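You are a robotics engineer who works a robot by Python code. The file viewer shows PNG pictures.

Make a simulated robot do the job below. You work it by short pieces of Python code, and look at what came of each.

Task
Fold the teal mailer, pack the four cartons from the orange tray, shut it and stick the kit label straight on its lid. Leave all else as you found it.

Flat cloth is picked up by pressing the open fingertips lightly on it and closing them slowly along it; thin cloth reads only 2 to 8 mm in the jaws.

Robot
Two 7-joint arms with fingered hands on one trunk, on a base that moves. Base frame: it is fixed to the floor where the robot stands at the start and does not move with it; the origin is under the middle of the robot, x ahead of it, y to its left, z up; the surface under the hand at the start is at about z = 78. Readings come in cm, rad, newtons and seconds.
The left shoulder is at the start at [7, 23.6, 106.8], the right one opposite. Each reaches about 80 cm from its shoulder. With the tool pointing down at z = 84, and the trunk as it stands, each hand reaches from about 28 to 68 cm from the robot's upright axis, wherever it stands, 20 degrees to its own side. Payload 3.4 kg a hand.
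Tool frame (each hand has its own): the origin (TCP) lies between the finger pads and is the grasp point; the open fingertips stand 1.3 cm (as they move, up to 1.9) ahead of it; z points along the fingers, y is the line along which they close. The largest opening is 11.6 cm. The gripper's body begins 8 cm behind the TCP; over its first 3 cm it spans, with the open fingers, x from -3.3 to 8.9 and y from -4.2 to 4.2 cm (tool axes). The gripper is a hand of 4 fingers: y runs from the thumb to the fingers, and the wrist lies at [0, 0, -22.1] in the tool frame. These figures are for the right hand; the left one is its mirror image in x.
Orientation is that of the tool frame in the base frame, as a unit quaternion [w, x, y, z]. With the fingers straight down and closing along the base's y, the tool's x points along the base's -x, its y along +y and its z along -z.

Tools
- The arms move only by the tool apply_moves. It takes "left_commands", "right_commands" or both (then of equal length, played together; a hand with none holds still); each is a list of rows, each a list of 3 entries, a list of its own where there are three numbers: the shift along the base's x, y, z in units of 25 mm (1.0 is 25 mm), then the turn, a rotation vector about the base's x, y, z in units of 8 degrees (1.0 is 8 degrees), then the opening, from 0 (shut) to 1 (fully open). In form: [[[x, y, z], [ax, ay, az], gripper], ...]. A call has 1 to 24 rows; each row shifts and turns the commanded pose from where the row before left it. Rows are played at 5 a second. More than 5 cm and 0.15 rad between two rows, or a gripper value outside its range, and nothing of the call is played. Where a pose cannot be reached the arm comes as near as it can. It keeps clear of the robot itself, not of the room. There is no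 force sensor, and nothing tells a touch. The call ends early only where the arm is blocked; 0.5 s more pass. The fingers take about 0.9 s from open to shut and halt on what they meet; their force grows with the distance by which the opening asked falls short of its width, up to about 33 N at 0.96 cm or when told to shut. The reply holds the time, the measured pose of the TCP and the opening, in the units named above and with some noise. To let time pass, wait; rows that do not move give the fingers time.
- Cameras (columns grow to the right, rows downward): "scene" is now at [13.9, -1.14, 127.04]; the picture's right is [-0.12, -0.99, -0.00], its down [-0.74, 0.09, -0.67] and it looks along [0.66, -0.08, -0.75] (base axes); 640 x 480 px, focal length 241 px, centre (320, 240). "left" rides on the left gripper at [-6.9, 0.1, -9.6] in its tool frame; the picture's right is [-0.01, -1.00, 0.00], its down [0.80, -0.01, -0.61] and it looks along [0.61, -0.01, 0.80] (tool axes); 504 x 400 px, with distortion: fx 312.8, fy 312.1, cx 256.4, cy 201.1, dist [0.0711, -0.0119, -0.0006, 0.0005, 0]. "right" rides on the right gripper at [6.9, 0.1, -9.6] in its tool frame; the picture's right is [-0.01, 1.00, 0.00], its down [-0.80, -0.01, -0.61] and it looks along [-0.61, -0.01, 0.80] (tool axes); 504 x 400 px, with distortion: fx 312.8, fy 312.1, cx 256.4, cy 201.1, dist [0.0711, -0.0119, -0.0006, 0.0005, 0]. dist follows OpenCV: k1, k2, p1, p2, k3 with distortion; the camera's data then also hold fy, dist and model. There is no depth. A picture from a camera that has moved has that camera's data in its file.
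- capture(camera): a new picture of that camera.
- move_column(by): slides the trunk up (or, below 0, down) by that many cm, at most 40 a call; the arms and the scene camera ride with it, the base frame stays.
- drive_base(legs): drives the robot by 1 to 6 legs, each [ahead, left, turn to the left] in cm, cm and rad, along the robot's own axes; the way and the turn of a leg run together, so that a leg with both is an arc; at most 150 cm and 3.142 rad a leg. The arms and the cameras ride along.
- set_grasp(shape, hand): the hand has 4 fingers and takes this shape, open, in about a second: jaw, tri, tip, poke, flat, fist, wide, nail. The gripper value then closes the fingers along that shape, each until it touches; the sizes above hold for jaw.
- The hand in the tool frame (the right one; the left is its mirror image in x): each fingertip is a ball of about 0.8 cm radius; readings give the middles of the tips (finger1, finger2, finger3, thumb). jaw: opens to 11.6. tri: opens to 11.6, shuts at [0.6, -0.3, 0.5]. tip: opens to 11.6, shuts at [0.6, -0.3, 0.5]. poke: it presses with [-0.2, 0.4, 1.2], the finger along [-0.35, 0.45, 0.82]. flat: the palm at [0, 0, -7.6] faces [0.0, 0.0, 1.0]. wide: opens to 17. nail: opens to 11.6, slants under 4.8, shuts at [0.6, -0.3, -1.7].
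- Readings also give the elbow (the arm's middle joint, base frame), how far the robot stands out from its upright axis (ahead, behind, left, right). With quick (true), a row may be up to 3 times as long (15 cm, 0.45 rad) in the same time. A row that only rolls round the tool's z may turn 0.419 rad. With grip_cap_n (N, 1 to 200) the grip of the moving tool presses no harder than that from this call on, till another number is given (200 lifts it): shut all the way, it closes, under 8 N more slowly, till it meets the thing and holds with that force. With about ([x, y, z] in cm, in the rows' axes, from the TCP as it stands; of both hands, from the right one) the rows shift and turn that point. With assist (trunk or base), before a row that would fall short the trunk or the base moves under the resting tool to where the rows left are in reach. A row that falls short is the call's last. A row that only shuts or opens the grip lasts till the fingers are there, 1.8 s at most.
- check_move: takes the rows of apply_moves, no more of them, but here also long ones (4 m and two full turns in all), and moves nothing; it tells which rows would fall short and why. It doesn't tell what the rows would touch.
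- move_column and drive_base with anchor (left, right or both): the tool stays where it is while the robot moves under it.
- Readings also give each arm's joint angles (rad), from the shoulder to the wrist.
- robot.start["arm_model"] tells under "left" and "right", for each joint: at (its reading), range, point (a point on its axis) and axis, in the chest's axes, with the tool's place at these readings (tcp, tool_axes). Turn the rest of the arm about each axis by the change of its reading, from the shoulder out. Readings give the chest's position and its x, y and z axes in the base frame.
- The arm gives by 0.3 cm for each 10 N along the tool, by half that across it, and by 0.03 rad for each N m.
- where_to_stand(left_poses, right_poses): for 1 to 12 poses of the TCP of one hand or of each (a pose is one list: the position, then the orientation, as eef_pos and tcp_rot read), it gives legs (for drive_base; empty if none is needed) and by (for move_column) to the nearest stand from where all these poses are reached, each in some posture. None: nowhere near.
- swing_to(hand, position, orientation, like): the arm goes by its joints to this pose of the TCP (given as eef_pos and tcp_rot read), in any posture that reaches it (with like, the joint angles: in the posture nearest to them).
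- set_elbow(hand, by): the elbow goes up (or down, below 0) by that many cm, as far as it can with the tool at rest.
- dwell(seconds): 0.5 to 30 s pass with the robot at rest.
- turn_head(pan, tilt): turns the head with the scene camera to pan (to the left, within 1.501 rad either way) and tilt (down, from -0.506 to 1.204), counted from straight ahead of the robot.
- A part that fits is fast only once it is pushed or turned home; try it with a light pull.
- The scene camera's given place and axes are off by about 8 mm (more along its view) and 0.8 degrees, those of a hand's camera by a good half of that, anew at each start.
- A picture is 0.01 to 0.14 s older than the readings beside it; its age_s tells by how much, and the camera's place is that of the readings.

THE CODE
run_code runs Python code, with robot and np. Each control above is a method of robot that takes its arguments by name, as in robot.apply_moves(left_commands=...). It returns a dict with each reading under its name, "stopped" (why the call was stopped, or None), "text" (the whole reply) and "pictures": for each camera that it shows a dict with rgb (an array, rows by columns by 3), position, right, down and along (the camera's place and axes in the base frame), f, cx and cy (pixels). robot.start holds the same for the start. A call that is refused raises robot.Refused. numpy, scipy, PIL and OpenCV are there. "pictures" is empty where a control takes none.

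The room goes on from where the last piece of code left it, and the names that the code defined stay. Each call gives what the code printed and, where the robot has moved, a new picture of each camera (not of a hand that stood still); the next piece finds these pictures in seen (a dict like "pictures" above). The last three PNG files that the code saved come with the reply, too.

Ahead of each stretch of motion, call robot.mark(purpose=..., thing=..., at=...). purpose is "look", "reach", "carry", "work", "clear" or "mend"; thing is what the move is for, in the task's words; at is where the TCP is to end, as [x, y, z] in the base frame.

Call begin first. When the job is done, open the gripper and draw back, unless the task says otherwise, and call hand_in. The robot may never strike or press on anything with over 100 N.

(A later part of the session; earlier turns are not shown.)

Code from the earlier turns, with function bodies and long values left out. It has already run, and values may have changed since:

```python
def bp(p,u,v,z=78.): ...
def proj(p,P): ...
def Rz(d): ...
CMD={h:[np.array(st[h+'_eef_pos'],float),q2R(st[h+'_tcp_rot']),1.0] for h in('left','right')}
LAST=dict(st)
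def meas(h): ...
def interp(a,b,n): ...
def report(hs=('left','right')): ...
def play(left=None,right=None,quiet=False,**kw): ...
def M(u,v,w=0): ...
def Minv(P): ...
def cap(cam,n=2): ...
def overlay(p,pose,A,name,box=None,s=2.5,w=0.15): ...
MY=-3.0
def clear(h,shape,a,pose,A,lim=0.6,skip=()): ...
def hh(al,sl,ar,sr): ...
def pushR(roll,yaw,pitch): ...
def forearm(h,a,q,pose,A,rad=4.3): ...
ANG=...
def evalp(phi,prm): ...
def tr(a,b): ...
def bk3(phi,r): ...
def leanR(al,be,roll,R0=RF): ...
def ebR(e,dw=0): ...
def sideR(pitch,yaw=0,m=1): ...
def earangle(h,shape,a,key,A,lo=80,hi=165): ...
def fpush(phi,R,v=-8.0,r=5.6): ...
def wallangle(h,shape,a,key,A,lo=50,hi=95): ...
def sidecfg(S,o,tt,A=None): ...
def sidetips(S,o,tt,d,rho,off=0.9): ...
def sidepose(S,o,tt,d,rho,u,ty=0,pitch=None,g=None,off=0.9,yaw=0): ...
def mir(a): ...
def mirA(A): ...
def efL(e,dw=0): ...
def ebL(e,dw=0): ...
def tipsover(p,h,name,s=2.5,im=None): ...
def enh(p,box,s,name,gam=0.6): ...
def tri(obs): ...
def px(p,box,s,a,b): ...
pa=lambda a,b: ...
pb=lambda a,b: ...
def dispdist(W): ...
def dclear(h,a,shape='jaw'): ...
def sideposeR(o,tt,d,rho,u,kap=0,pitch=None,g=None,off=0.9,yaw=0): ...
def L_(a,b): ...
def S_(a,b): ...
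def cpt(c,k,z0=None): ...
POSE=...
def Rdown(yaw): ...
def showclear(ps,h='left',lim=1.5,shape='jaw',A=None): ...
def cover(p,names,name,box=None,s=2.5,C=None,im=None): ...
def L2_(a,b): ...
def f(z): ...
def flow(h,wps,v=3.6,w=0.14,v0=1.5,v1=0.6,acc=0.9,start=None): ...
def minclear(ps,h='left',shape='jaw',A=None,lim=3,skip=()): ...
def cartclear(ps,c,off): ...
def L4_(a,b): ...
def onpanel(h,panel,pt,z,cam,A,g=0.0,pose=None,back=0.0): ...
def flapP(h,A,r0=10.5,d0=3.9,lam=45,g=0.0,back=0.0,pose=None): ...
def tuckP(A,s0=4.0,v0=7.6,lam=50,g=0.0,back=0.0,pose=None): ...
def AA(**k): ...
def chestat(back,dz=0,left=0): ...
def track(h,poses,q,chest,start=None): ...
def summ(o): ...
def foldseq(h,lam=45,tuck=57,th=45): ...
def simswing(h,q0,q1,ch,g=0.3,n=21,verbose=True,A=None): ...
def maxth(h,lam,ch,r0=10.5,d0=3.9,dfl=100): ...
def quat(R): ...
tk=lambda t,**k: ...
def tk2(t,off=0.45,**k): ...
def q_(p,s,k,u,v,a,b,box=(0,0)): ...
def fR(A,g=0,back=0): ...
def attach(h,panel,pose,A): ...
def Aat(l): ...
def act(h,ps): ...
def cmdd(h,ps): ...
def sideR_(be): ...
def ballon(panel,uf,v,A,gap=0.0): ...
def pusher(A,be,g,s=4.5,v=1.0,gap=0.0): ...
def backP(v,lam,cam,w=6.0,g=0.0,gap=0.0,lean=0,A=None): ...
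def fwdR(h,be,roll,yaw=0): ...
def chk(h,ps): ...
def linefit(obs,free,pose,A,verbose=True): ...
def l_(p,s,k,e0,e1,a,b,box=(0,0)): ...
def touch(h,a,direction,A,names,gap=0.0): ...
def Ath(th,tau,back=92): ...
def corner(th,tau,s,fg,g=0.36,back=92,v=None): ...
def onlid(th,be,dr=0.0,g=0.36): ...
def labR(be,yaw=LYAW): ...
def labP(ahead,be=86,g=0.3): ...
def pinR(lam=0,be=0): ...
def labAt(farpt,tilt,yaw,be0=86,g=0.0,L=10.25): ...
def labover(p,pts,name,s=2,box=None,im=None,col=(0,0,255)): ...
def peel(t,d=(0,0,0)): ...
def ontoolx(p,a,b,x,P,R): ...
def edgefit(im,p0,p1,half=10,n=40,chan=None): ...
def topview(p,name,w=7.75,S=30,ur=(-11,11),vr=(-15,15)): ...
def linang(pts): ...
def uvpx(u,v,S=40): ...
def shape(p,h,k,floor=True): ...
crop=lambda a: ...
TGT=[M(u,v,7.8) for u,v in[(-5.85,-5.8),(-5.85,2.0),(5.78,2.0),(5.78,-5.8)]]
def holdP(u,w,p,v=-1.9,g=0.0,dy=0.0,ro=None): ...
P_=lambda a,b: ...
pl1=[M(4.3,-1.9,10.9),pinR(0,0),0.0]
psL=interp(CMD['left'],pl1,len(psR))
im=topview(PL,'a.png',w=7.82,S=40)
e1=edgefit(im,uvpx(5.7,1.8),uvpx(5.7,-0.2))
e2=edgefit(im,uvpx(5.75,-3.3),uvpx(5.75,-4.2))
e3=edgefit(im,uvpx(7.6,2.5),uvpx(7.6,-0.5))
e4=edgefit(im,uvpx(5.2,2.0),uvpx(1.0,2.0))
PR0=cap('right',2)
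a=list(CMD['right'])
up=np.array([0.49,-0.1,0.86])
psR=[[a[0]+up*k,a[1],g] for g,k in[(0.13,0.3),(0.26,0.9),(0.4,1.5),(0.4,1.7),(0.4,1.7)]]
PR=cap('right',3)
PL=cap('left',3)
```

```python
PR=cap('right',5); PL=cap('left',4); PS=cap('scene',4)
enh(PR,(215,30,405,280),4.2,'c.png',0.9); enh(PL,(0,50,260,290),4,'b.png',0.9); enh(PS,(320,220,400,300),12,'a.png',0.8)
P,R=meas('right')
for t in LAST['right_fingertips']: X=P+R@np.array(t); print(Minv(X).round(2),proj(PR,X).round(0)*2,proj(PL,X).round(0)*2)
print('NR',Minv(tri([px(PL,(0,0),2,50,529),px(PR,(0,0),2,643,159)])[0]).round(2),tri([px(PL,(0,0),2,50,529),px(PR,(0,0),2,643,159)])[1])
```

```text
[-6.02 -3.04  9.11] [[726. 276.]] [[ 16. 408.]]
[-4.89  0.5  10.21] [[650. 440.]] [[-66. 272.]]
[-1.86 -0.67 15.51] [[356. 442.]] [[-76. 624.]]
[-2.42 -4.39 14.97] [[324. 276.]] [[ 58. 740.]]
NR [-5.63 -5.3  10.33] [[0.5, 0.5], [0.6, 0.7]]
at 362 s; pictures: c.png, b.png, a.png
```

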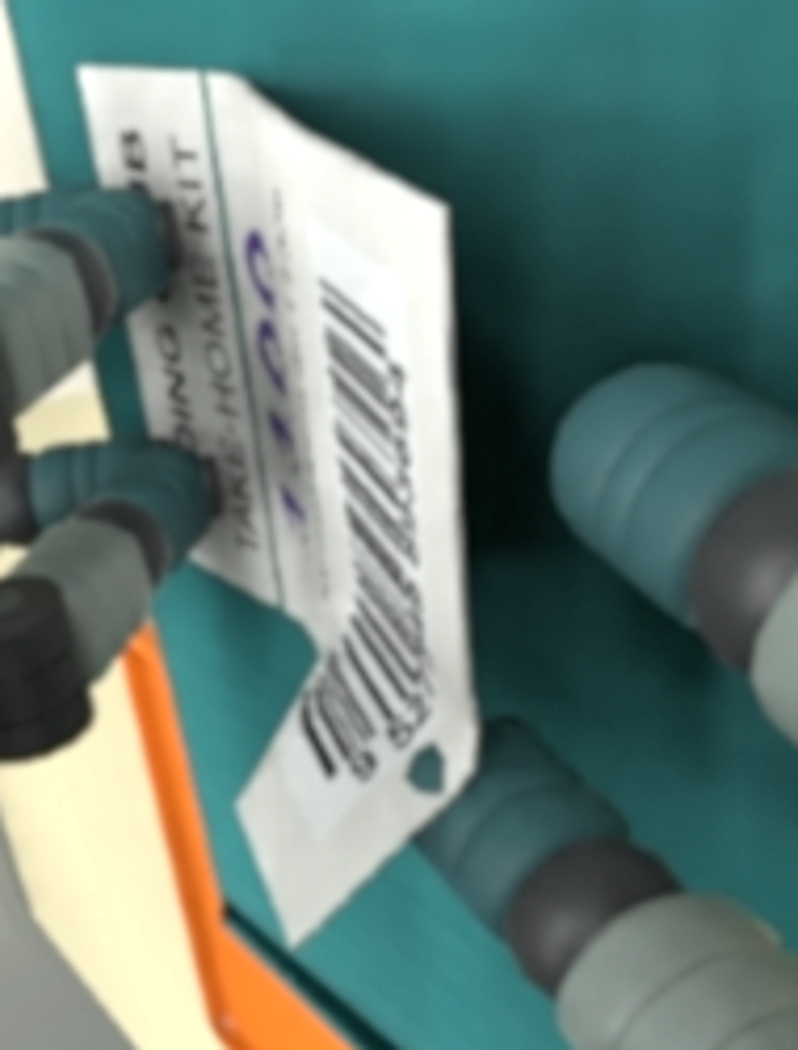

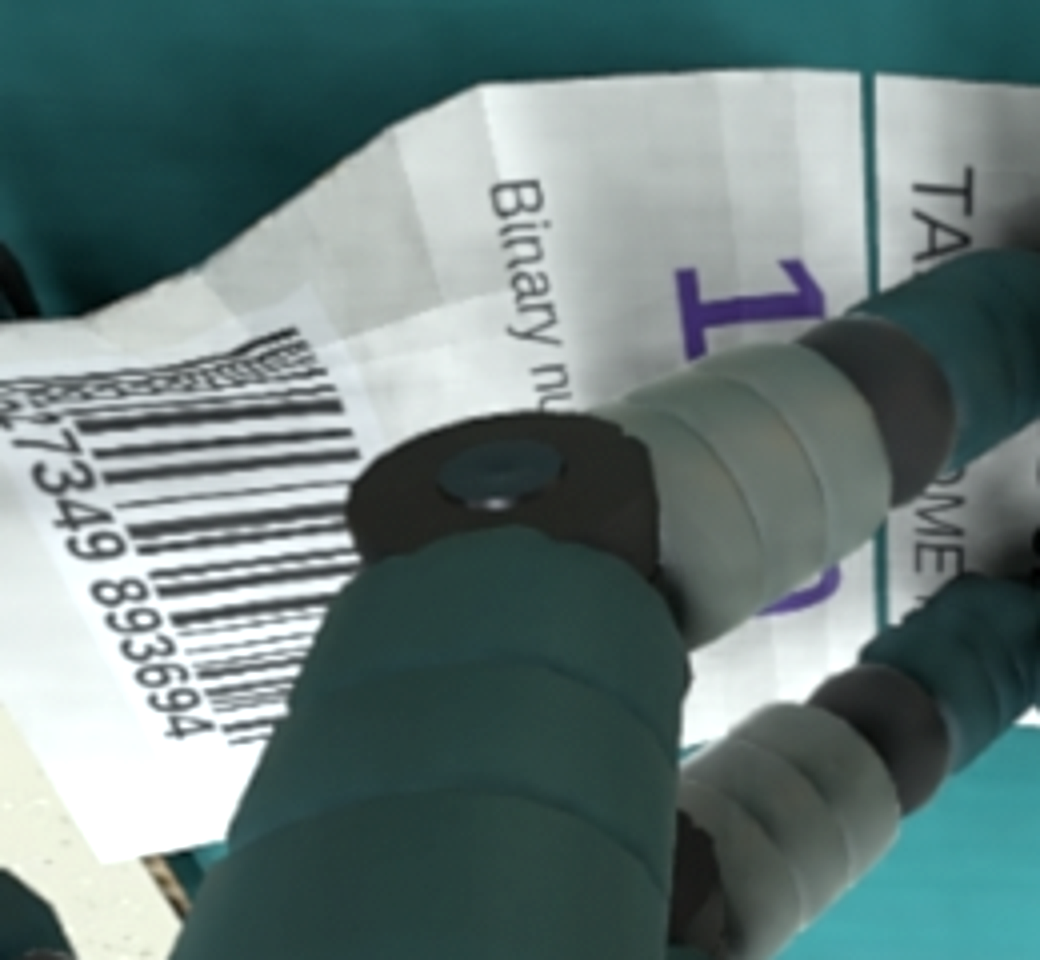

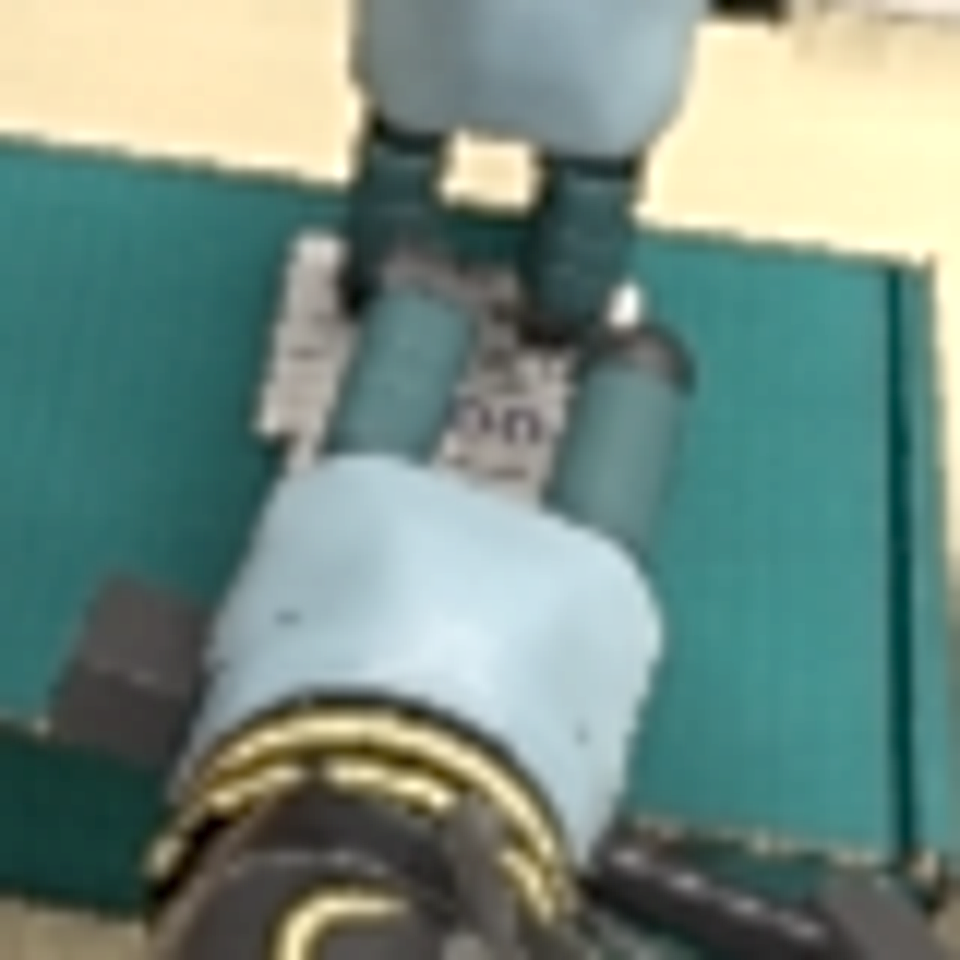

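```python
a=list(CMD['right']); bk_=Rz(MY)@np.array([-1.,0,0])
psR=[[a[0]+bk_*d+[0,0,dz],a[1],0.4] for d,dz in[(0.25,0.0),(0.5,0.05),(0.8,0.1)]]
play(right=psR); print(LAST['right_fingertips']); report(['left'])
PR=cap('right',4); PL=cap('left',3); PS=cap('scene',3)
labover(PR,TGT,'c.png'); labover(PL,TGT,'b.png')
P,R=meas('right')
for t in LAST['right_fingertips']: X=P+R@np.array(t); print(Minv(X).round(2))
```

```text
t 363.1
right pos [51.27 28.25 90.8 ] err [ 0.2   0.   -0.17] rot err deg [-0.3 -0.4 -0.2] w 4.63 q [0.447, 0.227, -1.222, 2.072, -0.506, -1.679, -1.826] elb [24.03, 2.93, 92.55]
[[1.88, 3.25, 0.4], [-1.96, 3.14, 0.47], [-1.88, -3.1, 0.41], [1.92, -3.08, 0.54]]
left pos [60.19 28.06 87.17] err [-0.07  0.09  0.29] rot err deg [-0.3  0.  -0.4] w 0.01 q [1.78, -0.009, -2.215, 1.07, -1.031, 1.136, 0.937] elb [41.8, 50.05, 120.92]
[-6.24 -3.14  9.56]
[-5.44  0.58 10.08]
[-2.53 -0.69 15.45]
[-3.1  -4.41 14.91]
at 363 s; pictures: scene, right, c.png, b.png
```

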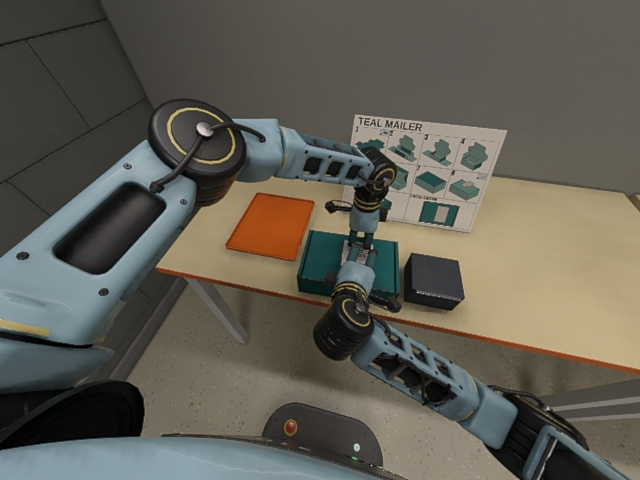

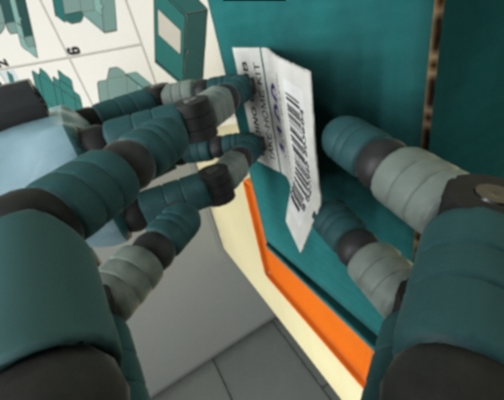

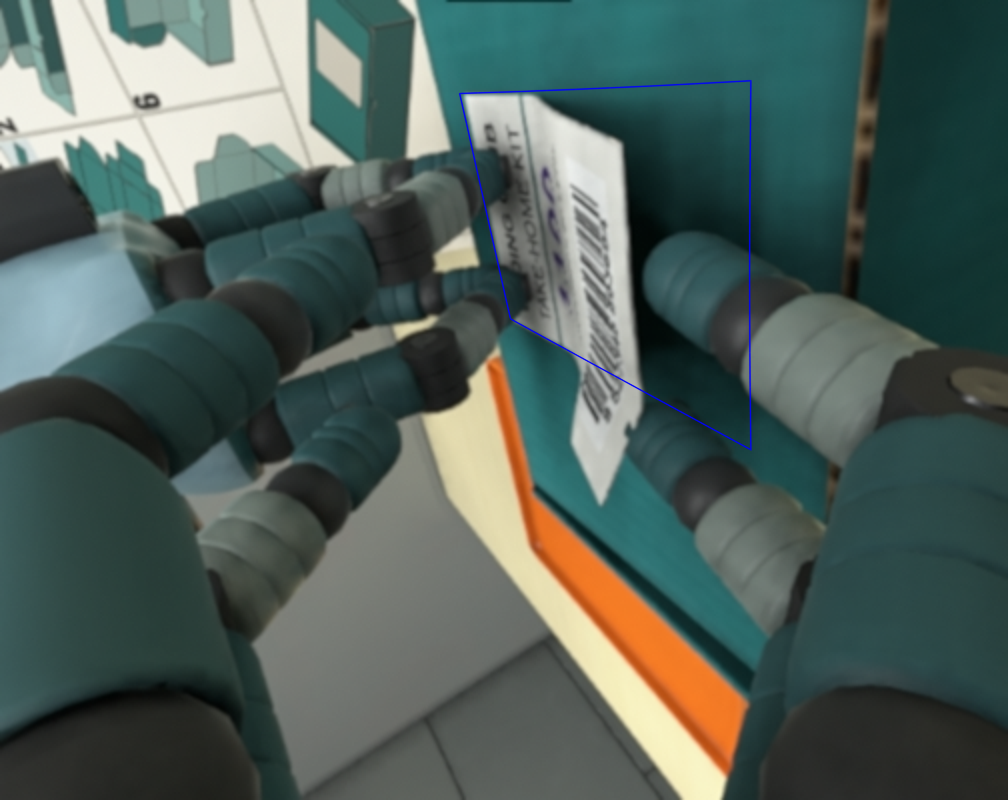

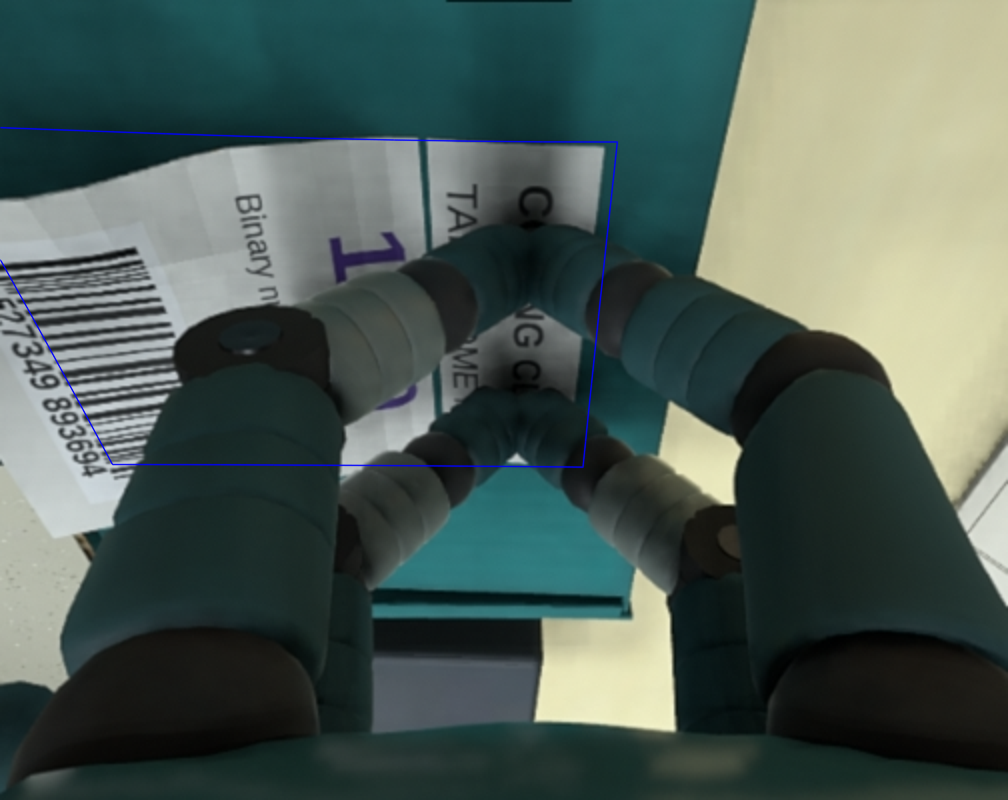

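```python
a=list(CMD['right'])
psL=[[M(4.3,-2.0,w),pinR(0,0),0.0] for w in(8.65,8.5,8.5,8.5,8.5,8.5)]
psR=[[a[0]+bk_*d+[0,0,dz],a[1],0.4] for d,dz in[(0,0),(0,0),(0,0),(0.2,-0.05),(0.4,-0.1),(0.6,-0.15)]]
play(left=psL,right=psR); print(LAST['right_fingertips'],LAST['left_fingertips'])
PR=cap('right',4); PL=cap('left',3); PS=cap('scene',3)
labover(PR,TGT,'c.png'); labover(PL,TGT,'b.png')
P,R=meas('right')
for t in LAST['right_fingertips']: X=P+R@np.array(t); print(Minv(X).round(2))
```

```text
t 365.4
left pos [60.18 28.05 87.16] err [-0.08  0.08  0.63] rot err deg [-0.3 -0.2 -0.4] w 0.01 q [1.775, -0.012, -2.215, 1.058, -1.033, 1.136, 0.934] elb [41.82, 50.0, 120.67]
right pos [50.51 28.22 90.73] err [ 0.04 -0.04 -0.09] rot err deg [-0.1 -0.2 -0.1] w 4.63 q [0.435, 0.236, -1.232, 2.087, -0.511, -1.684, -1.82] elb [23.6, 2.71, 92.71]
[[1.88, 3.25, 0.4], [-1.88, 3.14, 0.54], [-1.88, -3.1, 0.41], [1.92, -3.08, 0.54]] [[-1.9, 0.46, 0.41], [1.83, 0.6, 0.43], [1.88, -0.46, 0.43], [-1.93, -0.48, 0.44]]
[-7.01 -3.18  9.49]
[-6.17  0.46  9.97]
[-3.28 -0.74 15.37]
[-3.85 -4.46 14.82]
at 365 s; pictures: scene, right, c.png, b.png
```

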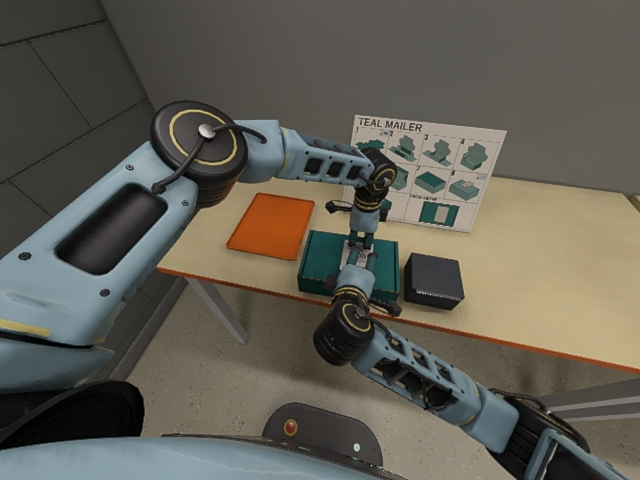

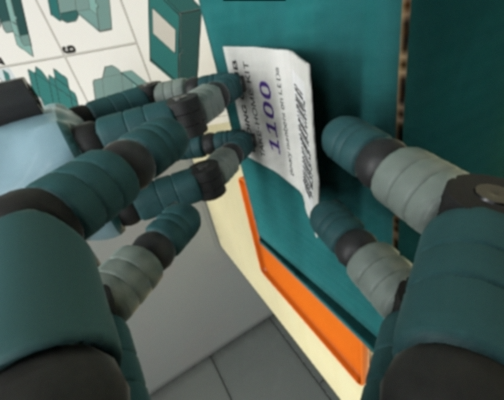

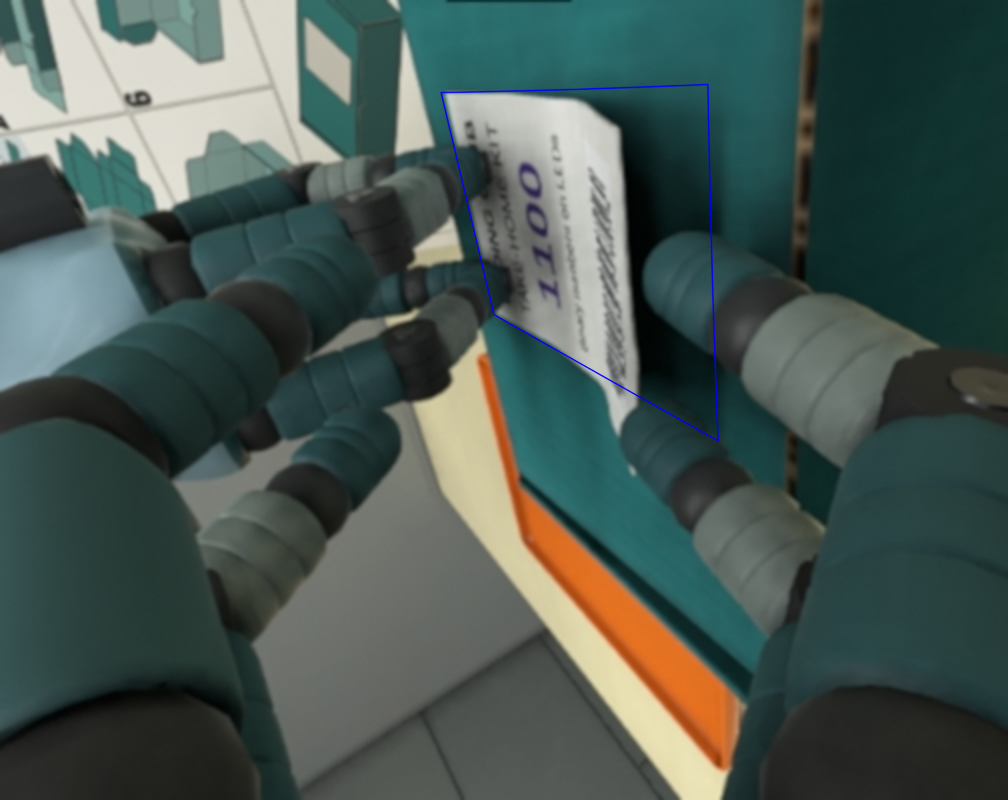

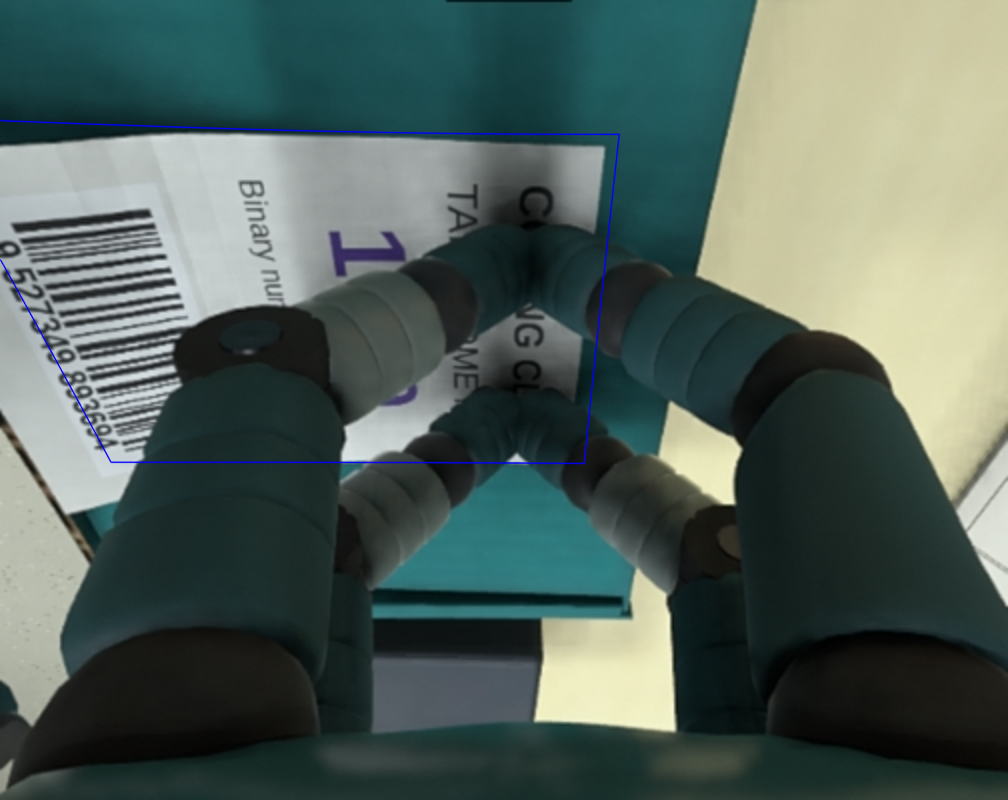

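```python
a=list(CMD['right'])
psR=[[a[0]+bk_*d+[0,0,dz],a[1],0.4] for d,dz in[(0.4,0),(1.0,0.0),(1.9,0.1)]]
print([clear('right','jaw',q,POSE,ANG,1.0) for q in psR])
play(right=psR); print(LAST['right_fingertips'])
PR=cap('right',4); PL=cap('left',3); PS=cap('scene',3)
labover(PR,TGT,'c.png'); labover(PL,TGT,'b.png')
```

```text
[{}, {'front': (0.97, 'f++_0')}, {}]
t 366.5
right pos [48.49 28.39 90.94] err [-0.08  0.09  0.02] rot err deg [-0.3 -0.1  0. ] w 4.63 q [0.412, 0.246, -1.267, 2.138, -0.55, -1.726, -1.815] elb [22.93, 2.69, 92.24]
[[1.88, 3.25, 0.4], [-1.88, 3.14, 0.54], [-1.88, -3.1, 0.41], [1.92, -3.08, 0.54]]
at 367 s; pictures: scene, right, c.png, b.png
```

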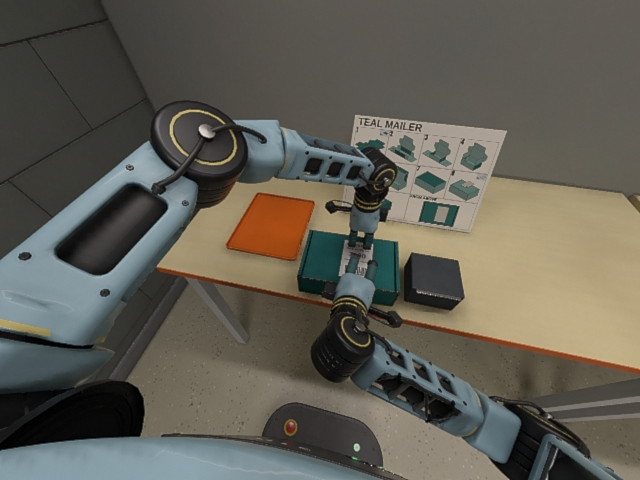

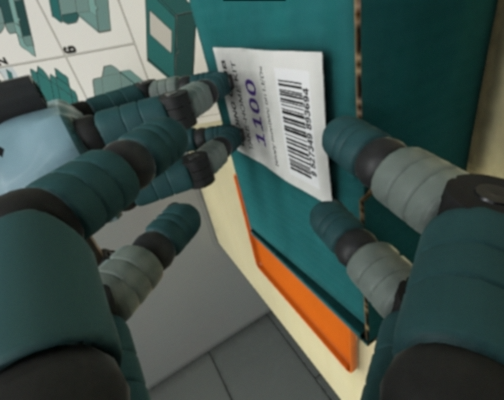

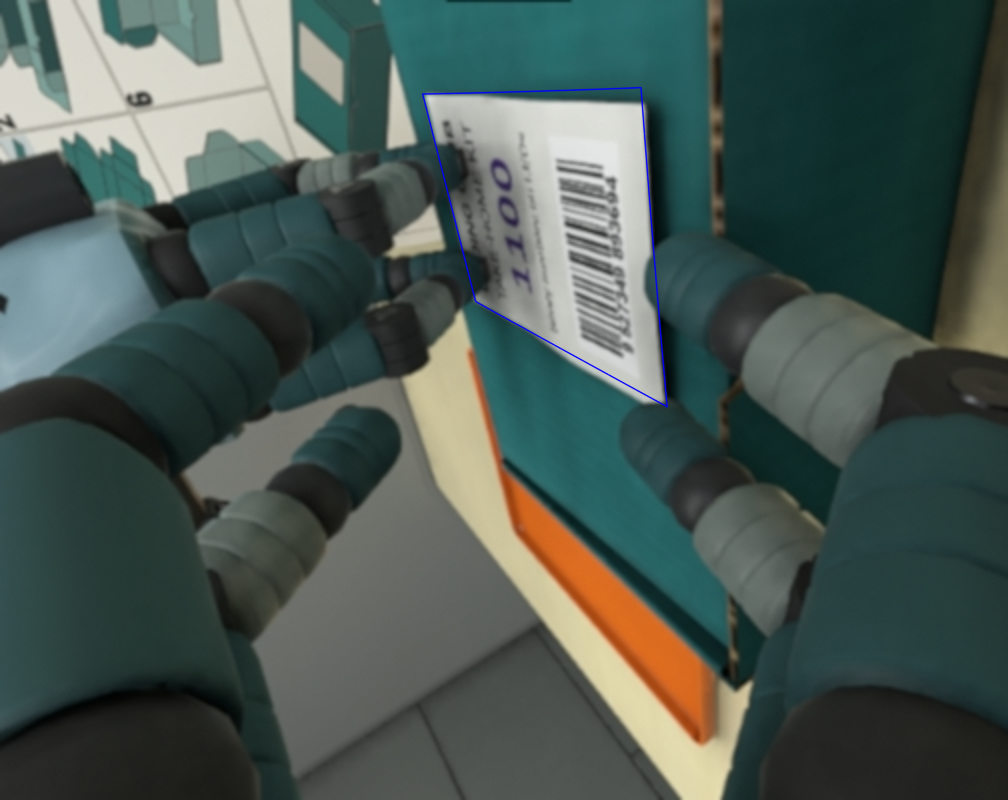

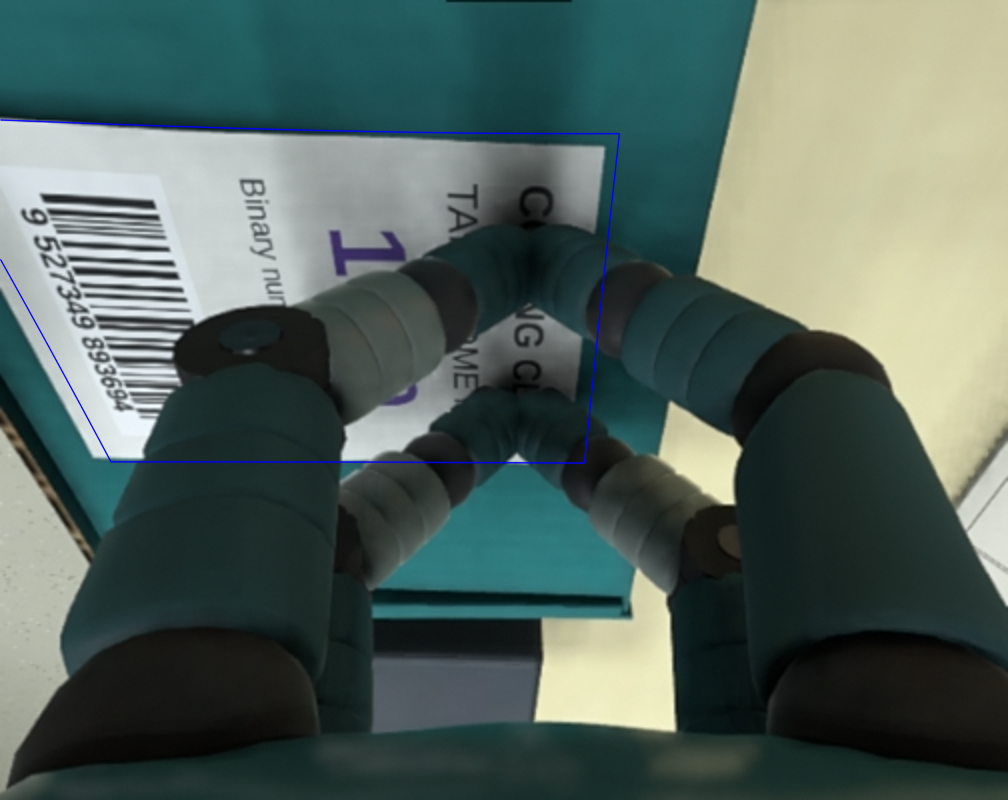

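```python
im=topview(PL,'a.png',w=7.85,S=40)
e3=edgefit(im,uvpx(7.6,1.8),uvpx(7.6,-2.0)); print('lid',linang(e3))
e4=edgefit(im,uvpx(5.2,1.85),uvpx(-2.5,1.95)); print('left edge',linang(e4))
e1=edgefit(im,uvpx(5.55,1.6),uvpx(5.55,0.1)); print('far',linang(e1))
P_=lambda a,b: Minv(bp(*px(PL,(0,0),2,a,b),78.03+7.85))
print('FL',P_(605,146).round(2),'NR',P_(94,456).round(2),Minv(tri([px(PL,(0,0),2,94,456),px(PR,(0,0),2,646,103)])[0]).round(2))
a=list(CMD['right'])
restR=[np.array([48.,8.,100.]),labR(40,0.0),0.6]
psR=flow('right',[(a[0]+[-1.2,-1.0,1.8],None,None),(np.array([46.5,20.,96.5]),Rz(-2)@labR(50,0.0),0.5),restR],v=3.4,v0=1.0,v1=0.8)
print(len(psR),chk('right',psR),[round(min([v[0] for v in clear('right','jaw',q,POSE,ANG,9).values()]+[9]),1) for q in psR])
UC=-0.25
psL=[list(CMD['left'])]*2+[[M(4.3,-2.0,9.6),pinR(0,0),0],[M(3.6,-2.0,10.3),pinR(0,0),0],[M(2.0,-2.0,10.5),pinR(0,0),0],[M(0.5,-2.0,10.3),pinR(0,0),0],[M(UC,-2.0,9.7),pinR(0,0),0],[M(UC,-2.0,9.2),pinR(0,0),0],[M(UC,-2.0,8.8),pinR(0,0),0],[M(UC,-2.0,8.6),pinR(0,0),0]]
n=max(len(psL),len(psR)); print([round(hh(psL[min(i,len(psL)-1)],'jaw',psR[min(i,len(psR)-1)],'jaw')[0],1) for i in range(n)],chk('left',psL))
```

```text
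lid (1.47, array([604. , 136.4]))
left edge (91.06, array([523.6, 386. ]))
far (0.06, array([566. , 218.6]))
FL [5.55 1.81 7.85] NR [-6.12 -5.57  7.85] [-6.09 -5.53  7.89]
9 right hand would fall short: row 5, 6, 7, 8, 9 (row 5: joint 4 at its end (1 is at the shoulder); short by 3.4 cm and 0.052 rad; the last pose is in reach with the trunk  [2.6, 4.4, 6.0, 7.1, 8.2, 9, 9, 9, 9]
[5.3, 5.7, 6.0, 6.2, 6.8, 8.7, 10.7, 12.1, 13.0, 13.0] every row is in reach
at 367 s; pictures: scene, a.png
```

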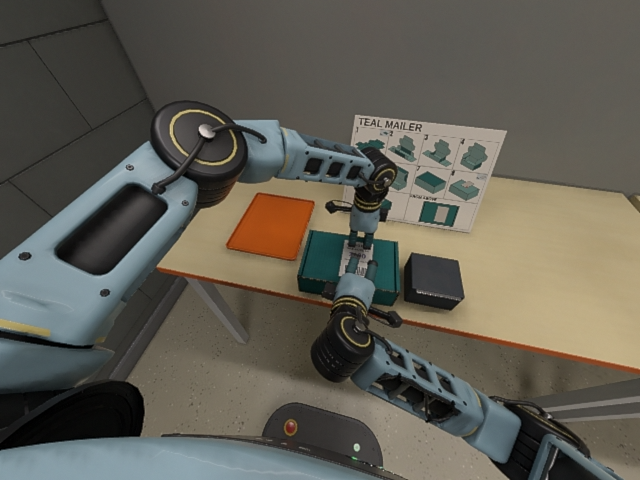

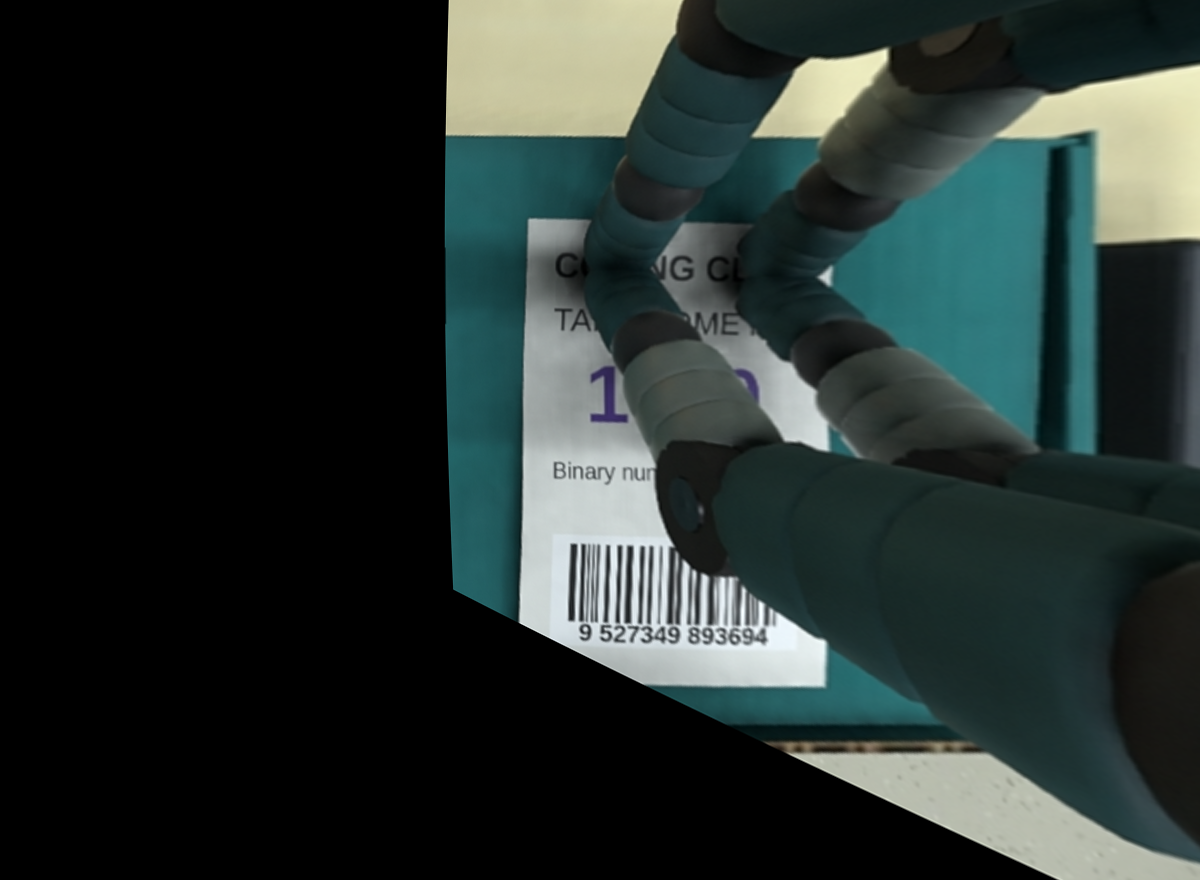

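```python
restR=[np.array([53.,7.,100.]),labR(32,0.0),0.6]
psR=flow('right',[(a[0]+[-0.9,-1.5,1.8],None,None),(np.array([49.5,19.,96.0]),labR(46,-2.0),0.5),restR],v=3.4,v0=1.0,v1=0.8)
c=chk('right',psR); print(len(psR),c,[round(min([v[0] for v in clear('right','jaw',q,POSE,ANG,9).values()]+[9]),1) for q in psR])
UC=-0.28; VC=-1.96
L_=lambda u,w,g=0.0,dv=0.0:[M(u,VC+dv,w),pinR(0,0),g]
psL=[L_(4.3,8.9),L_(4.3,9.6),L_(3.6,10.2),L_(2.0,10.4),L_(0.5,10.2),L_(UC,9.7),L_(UC,9.2),L_(UC,8.8),L_(UC,8.6),L_(UC,8.6)]
n=max(len(psL),len(psR)); d=[round(hh(psL[min(i,len(psL)-1)],'jaw',psR[min(i,len(psR)-1)],'jaw')[0],1) for i in range(n)]; print(d)
assert c.startswith('every') and min(d)>2
robot.mark(purpose='work',thing='kit label',at=psL[-1][0].tolist())
play(left=psL,right=psR); print(LAST['left_fingertips'])
PR=cap('right',2); PL=cap('left',3); PS=cap('scene',3)
labover(PL,TGT,'b.png'); labover(PS,TGT,'a.png',8,(290,200,420,320))
```

```text
10 every row is in reach [2.4, 3.8, 4.8, 5.5, 6.6, 7.6, 9, 9, 9, 9]
[5.2, 5.2, 3.8, 2.8, 3.9, 5.8, 8.6, 10.5, 11.8, 12.5]
t 369.5
left pos [55.62 28.04 87.12] err [-0.06 -0.06  0.49] rot err deg [-0.3 -0.2 -0.2] w 0.01 q [1.871, 0.054, -2.232, 1.349, -1.075, 1.047, 1.108] elb [41.7, 51.86, 122.98]
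right pos [ 52.97   6.98 100.  ] err [-0.03 -0.02  0.  ] rot err deg [-0.  -0.3  0.1] w 6.88 q [0.635, 0.777, -0.464, 2.272, 0.778, -1.813, -2.391] elb [24.4, -11.95, 102.06]
[[-1.9, 0.46, 0.41], [1.83, 0.6, 0.43], [1.88, -0.46, 0.43], [-1.93, -0.48, 0.44]]
at 370 s; pictures: scene, right, left, b.png, a.png
```

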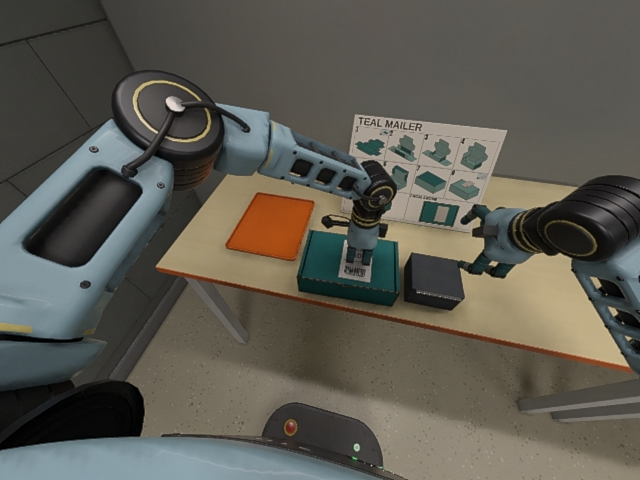

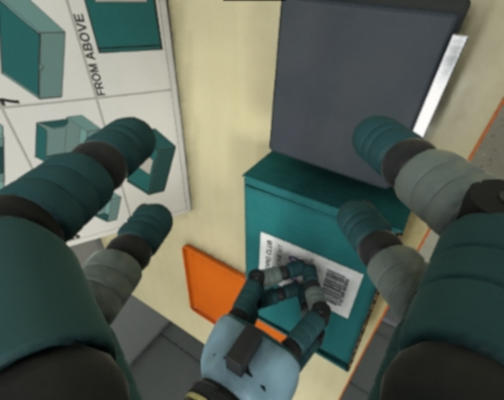

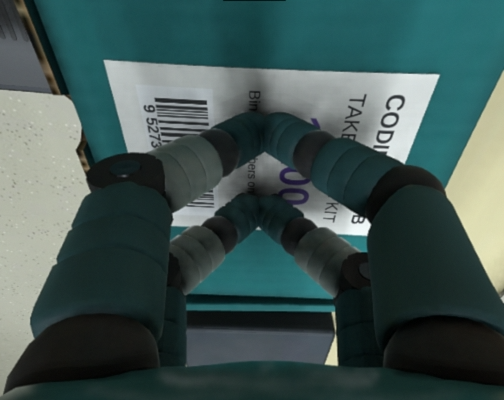

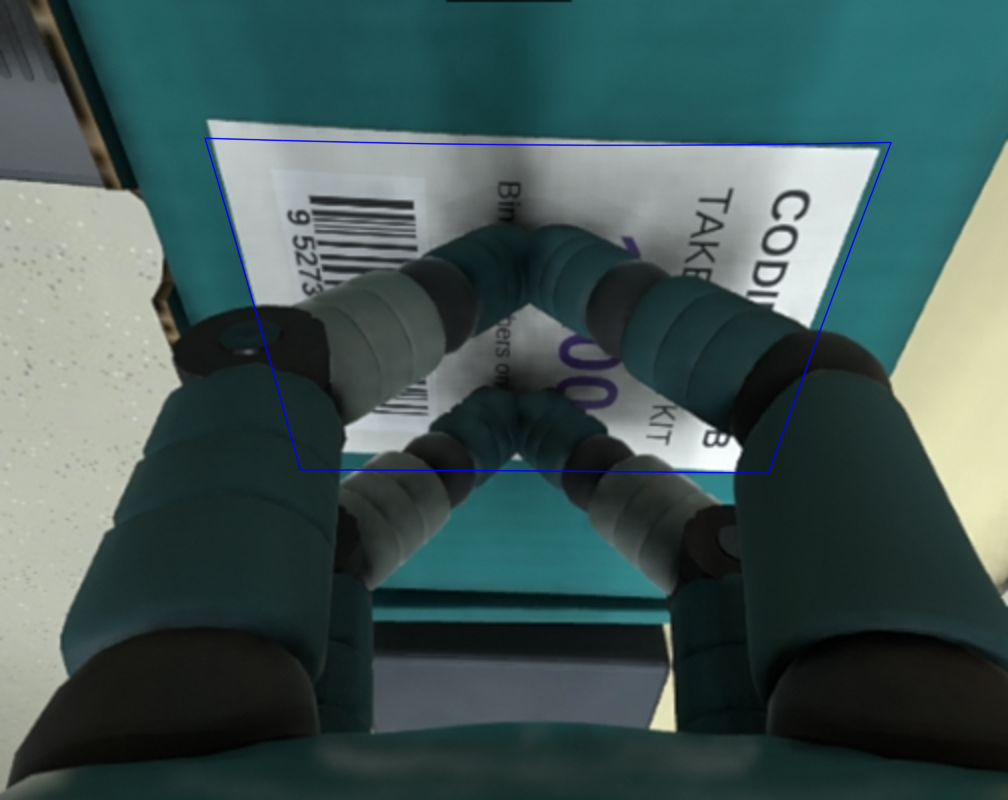

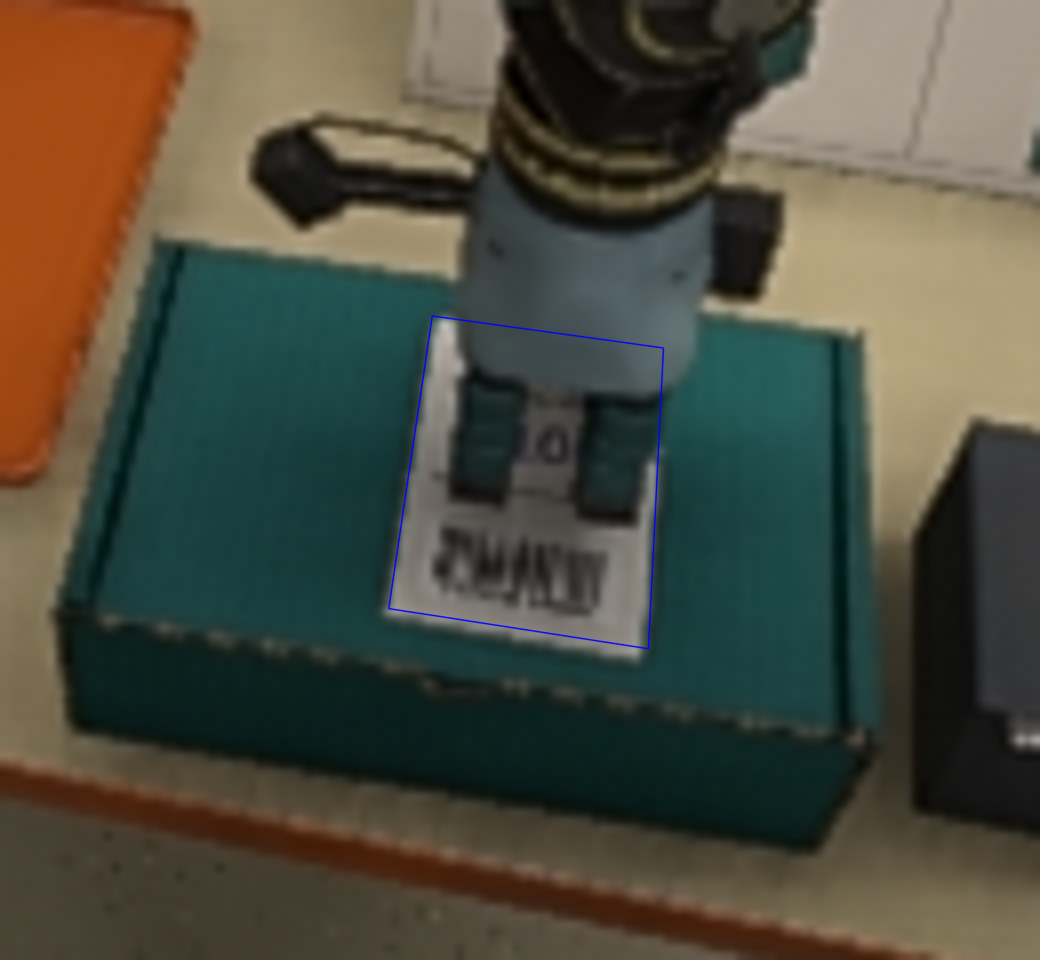

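```python
psL=[L_(UC,8.6+0.01*(i%2),g) for i,g in enumerate([0.08,0.16,0.24,0.32,0.40])]
play(left=psL); print(LAST['left_fingertips'])
P,R=meas('left'); print([Minv(P+R@np.array(t)).round(2).tolist() for t in LAST['left_fingertips']])
PR=cap('right',2); PL=cap('left',3); PS=cap('scene',3)
labover(PL,TGT,'b.png'); enh(PR,(230,150,410,380),4,'c.png',0.8)
```

```text
t 372.6
left pos [55.45 28.09 87.04] err [-0.23 -0.01  0.41] rot err deg [-0.  -0.5 -0.4] w 4.37 q [1.871, 0.049, -2.236, 1.351, -1.08, 1.042, 1.117] elb [41.61, 51.62, 123.33]
[[-1.99, 2.87, 0.48], [1.87, 2.9, 0.39], [1.89, -2.8, 0.41], [-1.82, -3.05, 0.36]]
[[-3.37, 0.04, 8.51], [-3.42, -3.82, 8.6], [2.28, -3.88, 8.62], [2.55, -0.17, 8.68]]
at 373 s; pictures: scene, left, b.png, c.png
```

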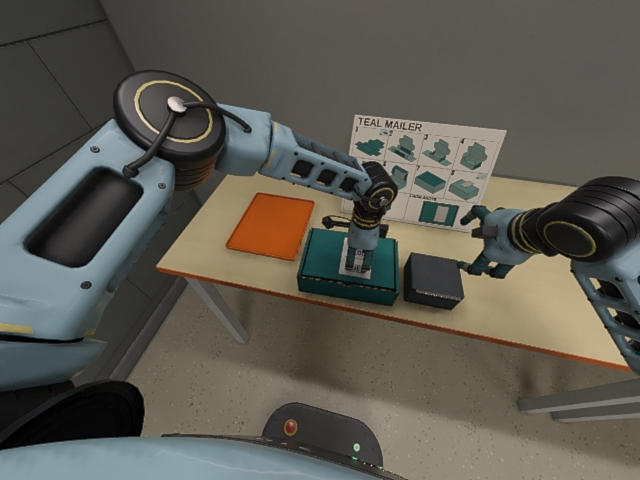

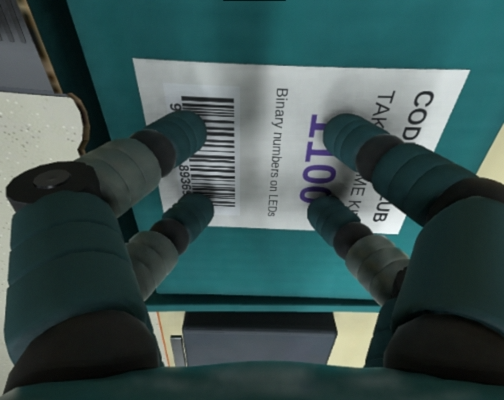

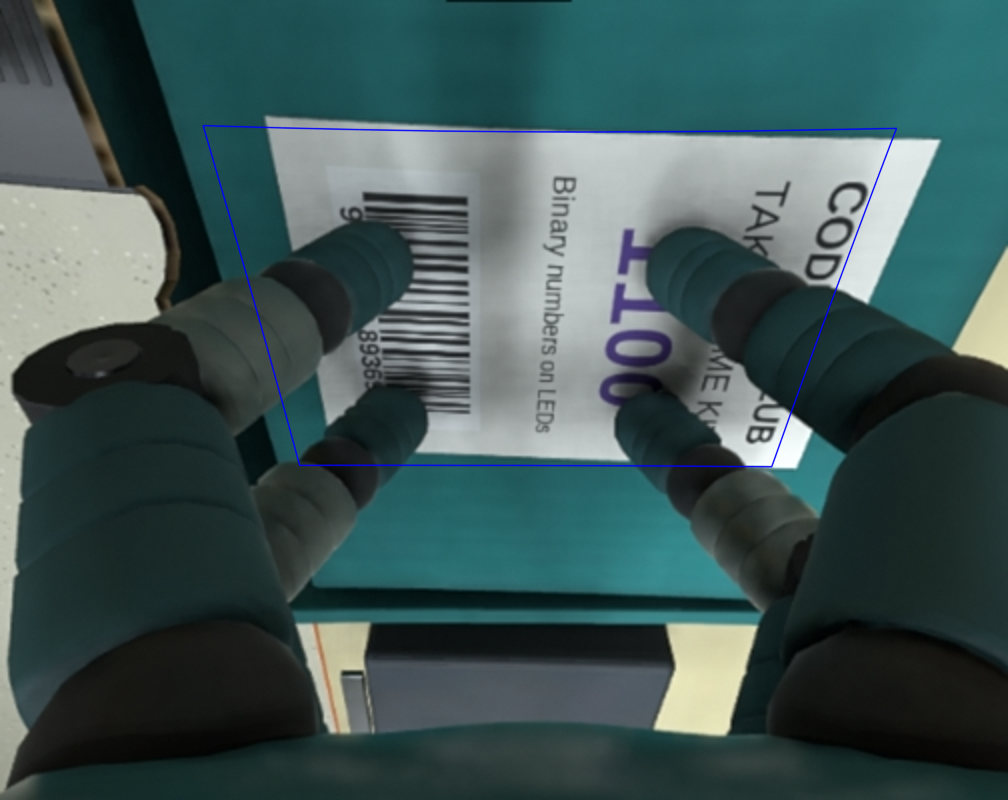

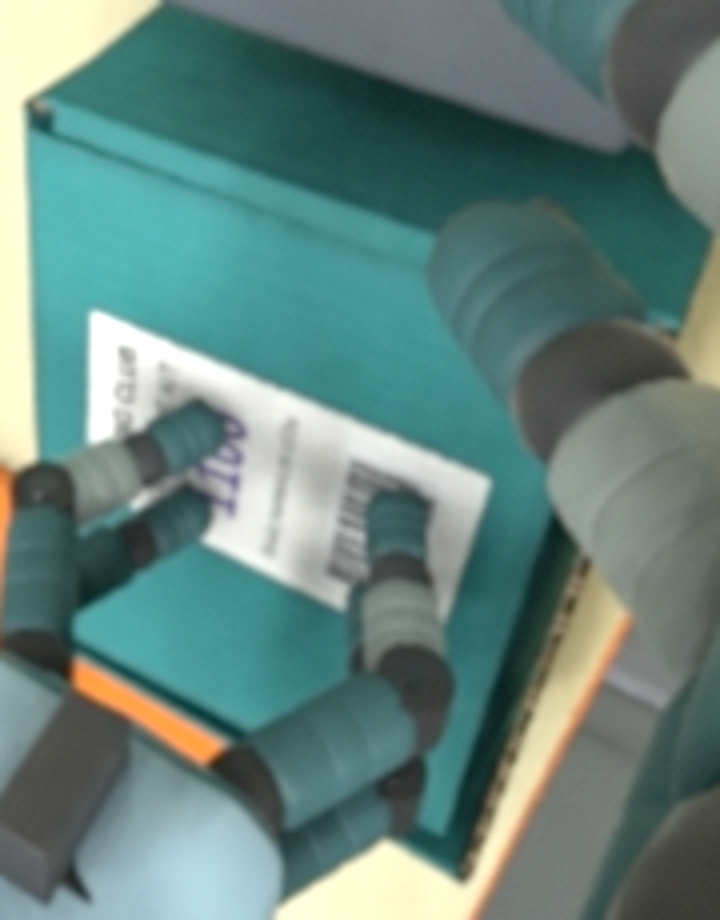

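```python
P_=lambda a,b,w=7.8: Minv(bp(*px(PL,(0,0),2,a,b),78.03+w)).round(2)
print('FL',P_(941,140),'NL',P_(265,116),'FR',P_(797,468))
print('lid front',P_(133,5),P_(215,255),P_(313,585),'front wall',P_(45,5,7.6),P_(115,180,7.6),'lid back',P_(1005,240),P_(962,330))
Bq=(230,150)
print('FR',Minv(tri([px(PL,(0,0),2,797,468),px(PR,Bq,4,91,310)])[0]).round(2),'NR',Minv(bp(*px(PR,Bq,4,491,476),78.03+7.75)).round(2))
overlay(PS,POSE,ANG,'a.png',(280,215,420,325),8); overlay(PR,POSE,ANG,'c.png',(230,140,420,380),4)
```

```text
FL [6.6  1.79 7.8 ] NL [-4.79  2.17  7.8 ] FR [ 6.41 -5.85  7.8 ]
lid front [-6.35  3.63  7.8 ] [-6.33 -0.31  7.8 ] [ -6.37 -10.56   7.8 ] front wall [-7.74  3.56  7.6 ] [-7.75  0.99  7.6 ] lid back [8.51 0.   7.8 ] [ 8.61 -1.93  7.8 ]
FR [ 6.39 -5.84  7.8 ] NR [-5.17 -5.99  7.75]
at 373 s; pictures: a.png, c.png
```

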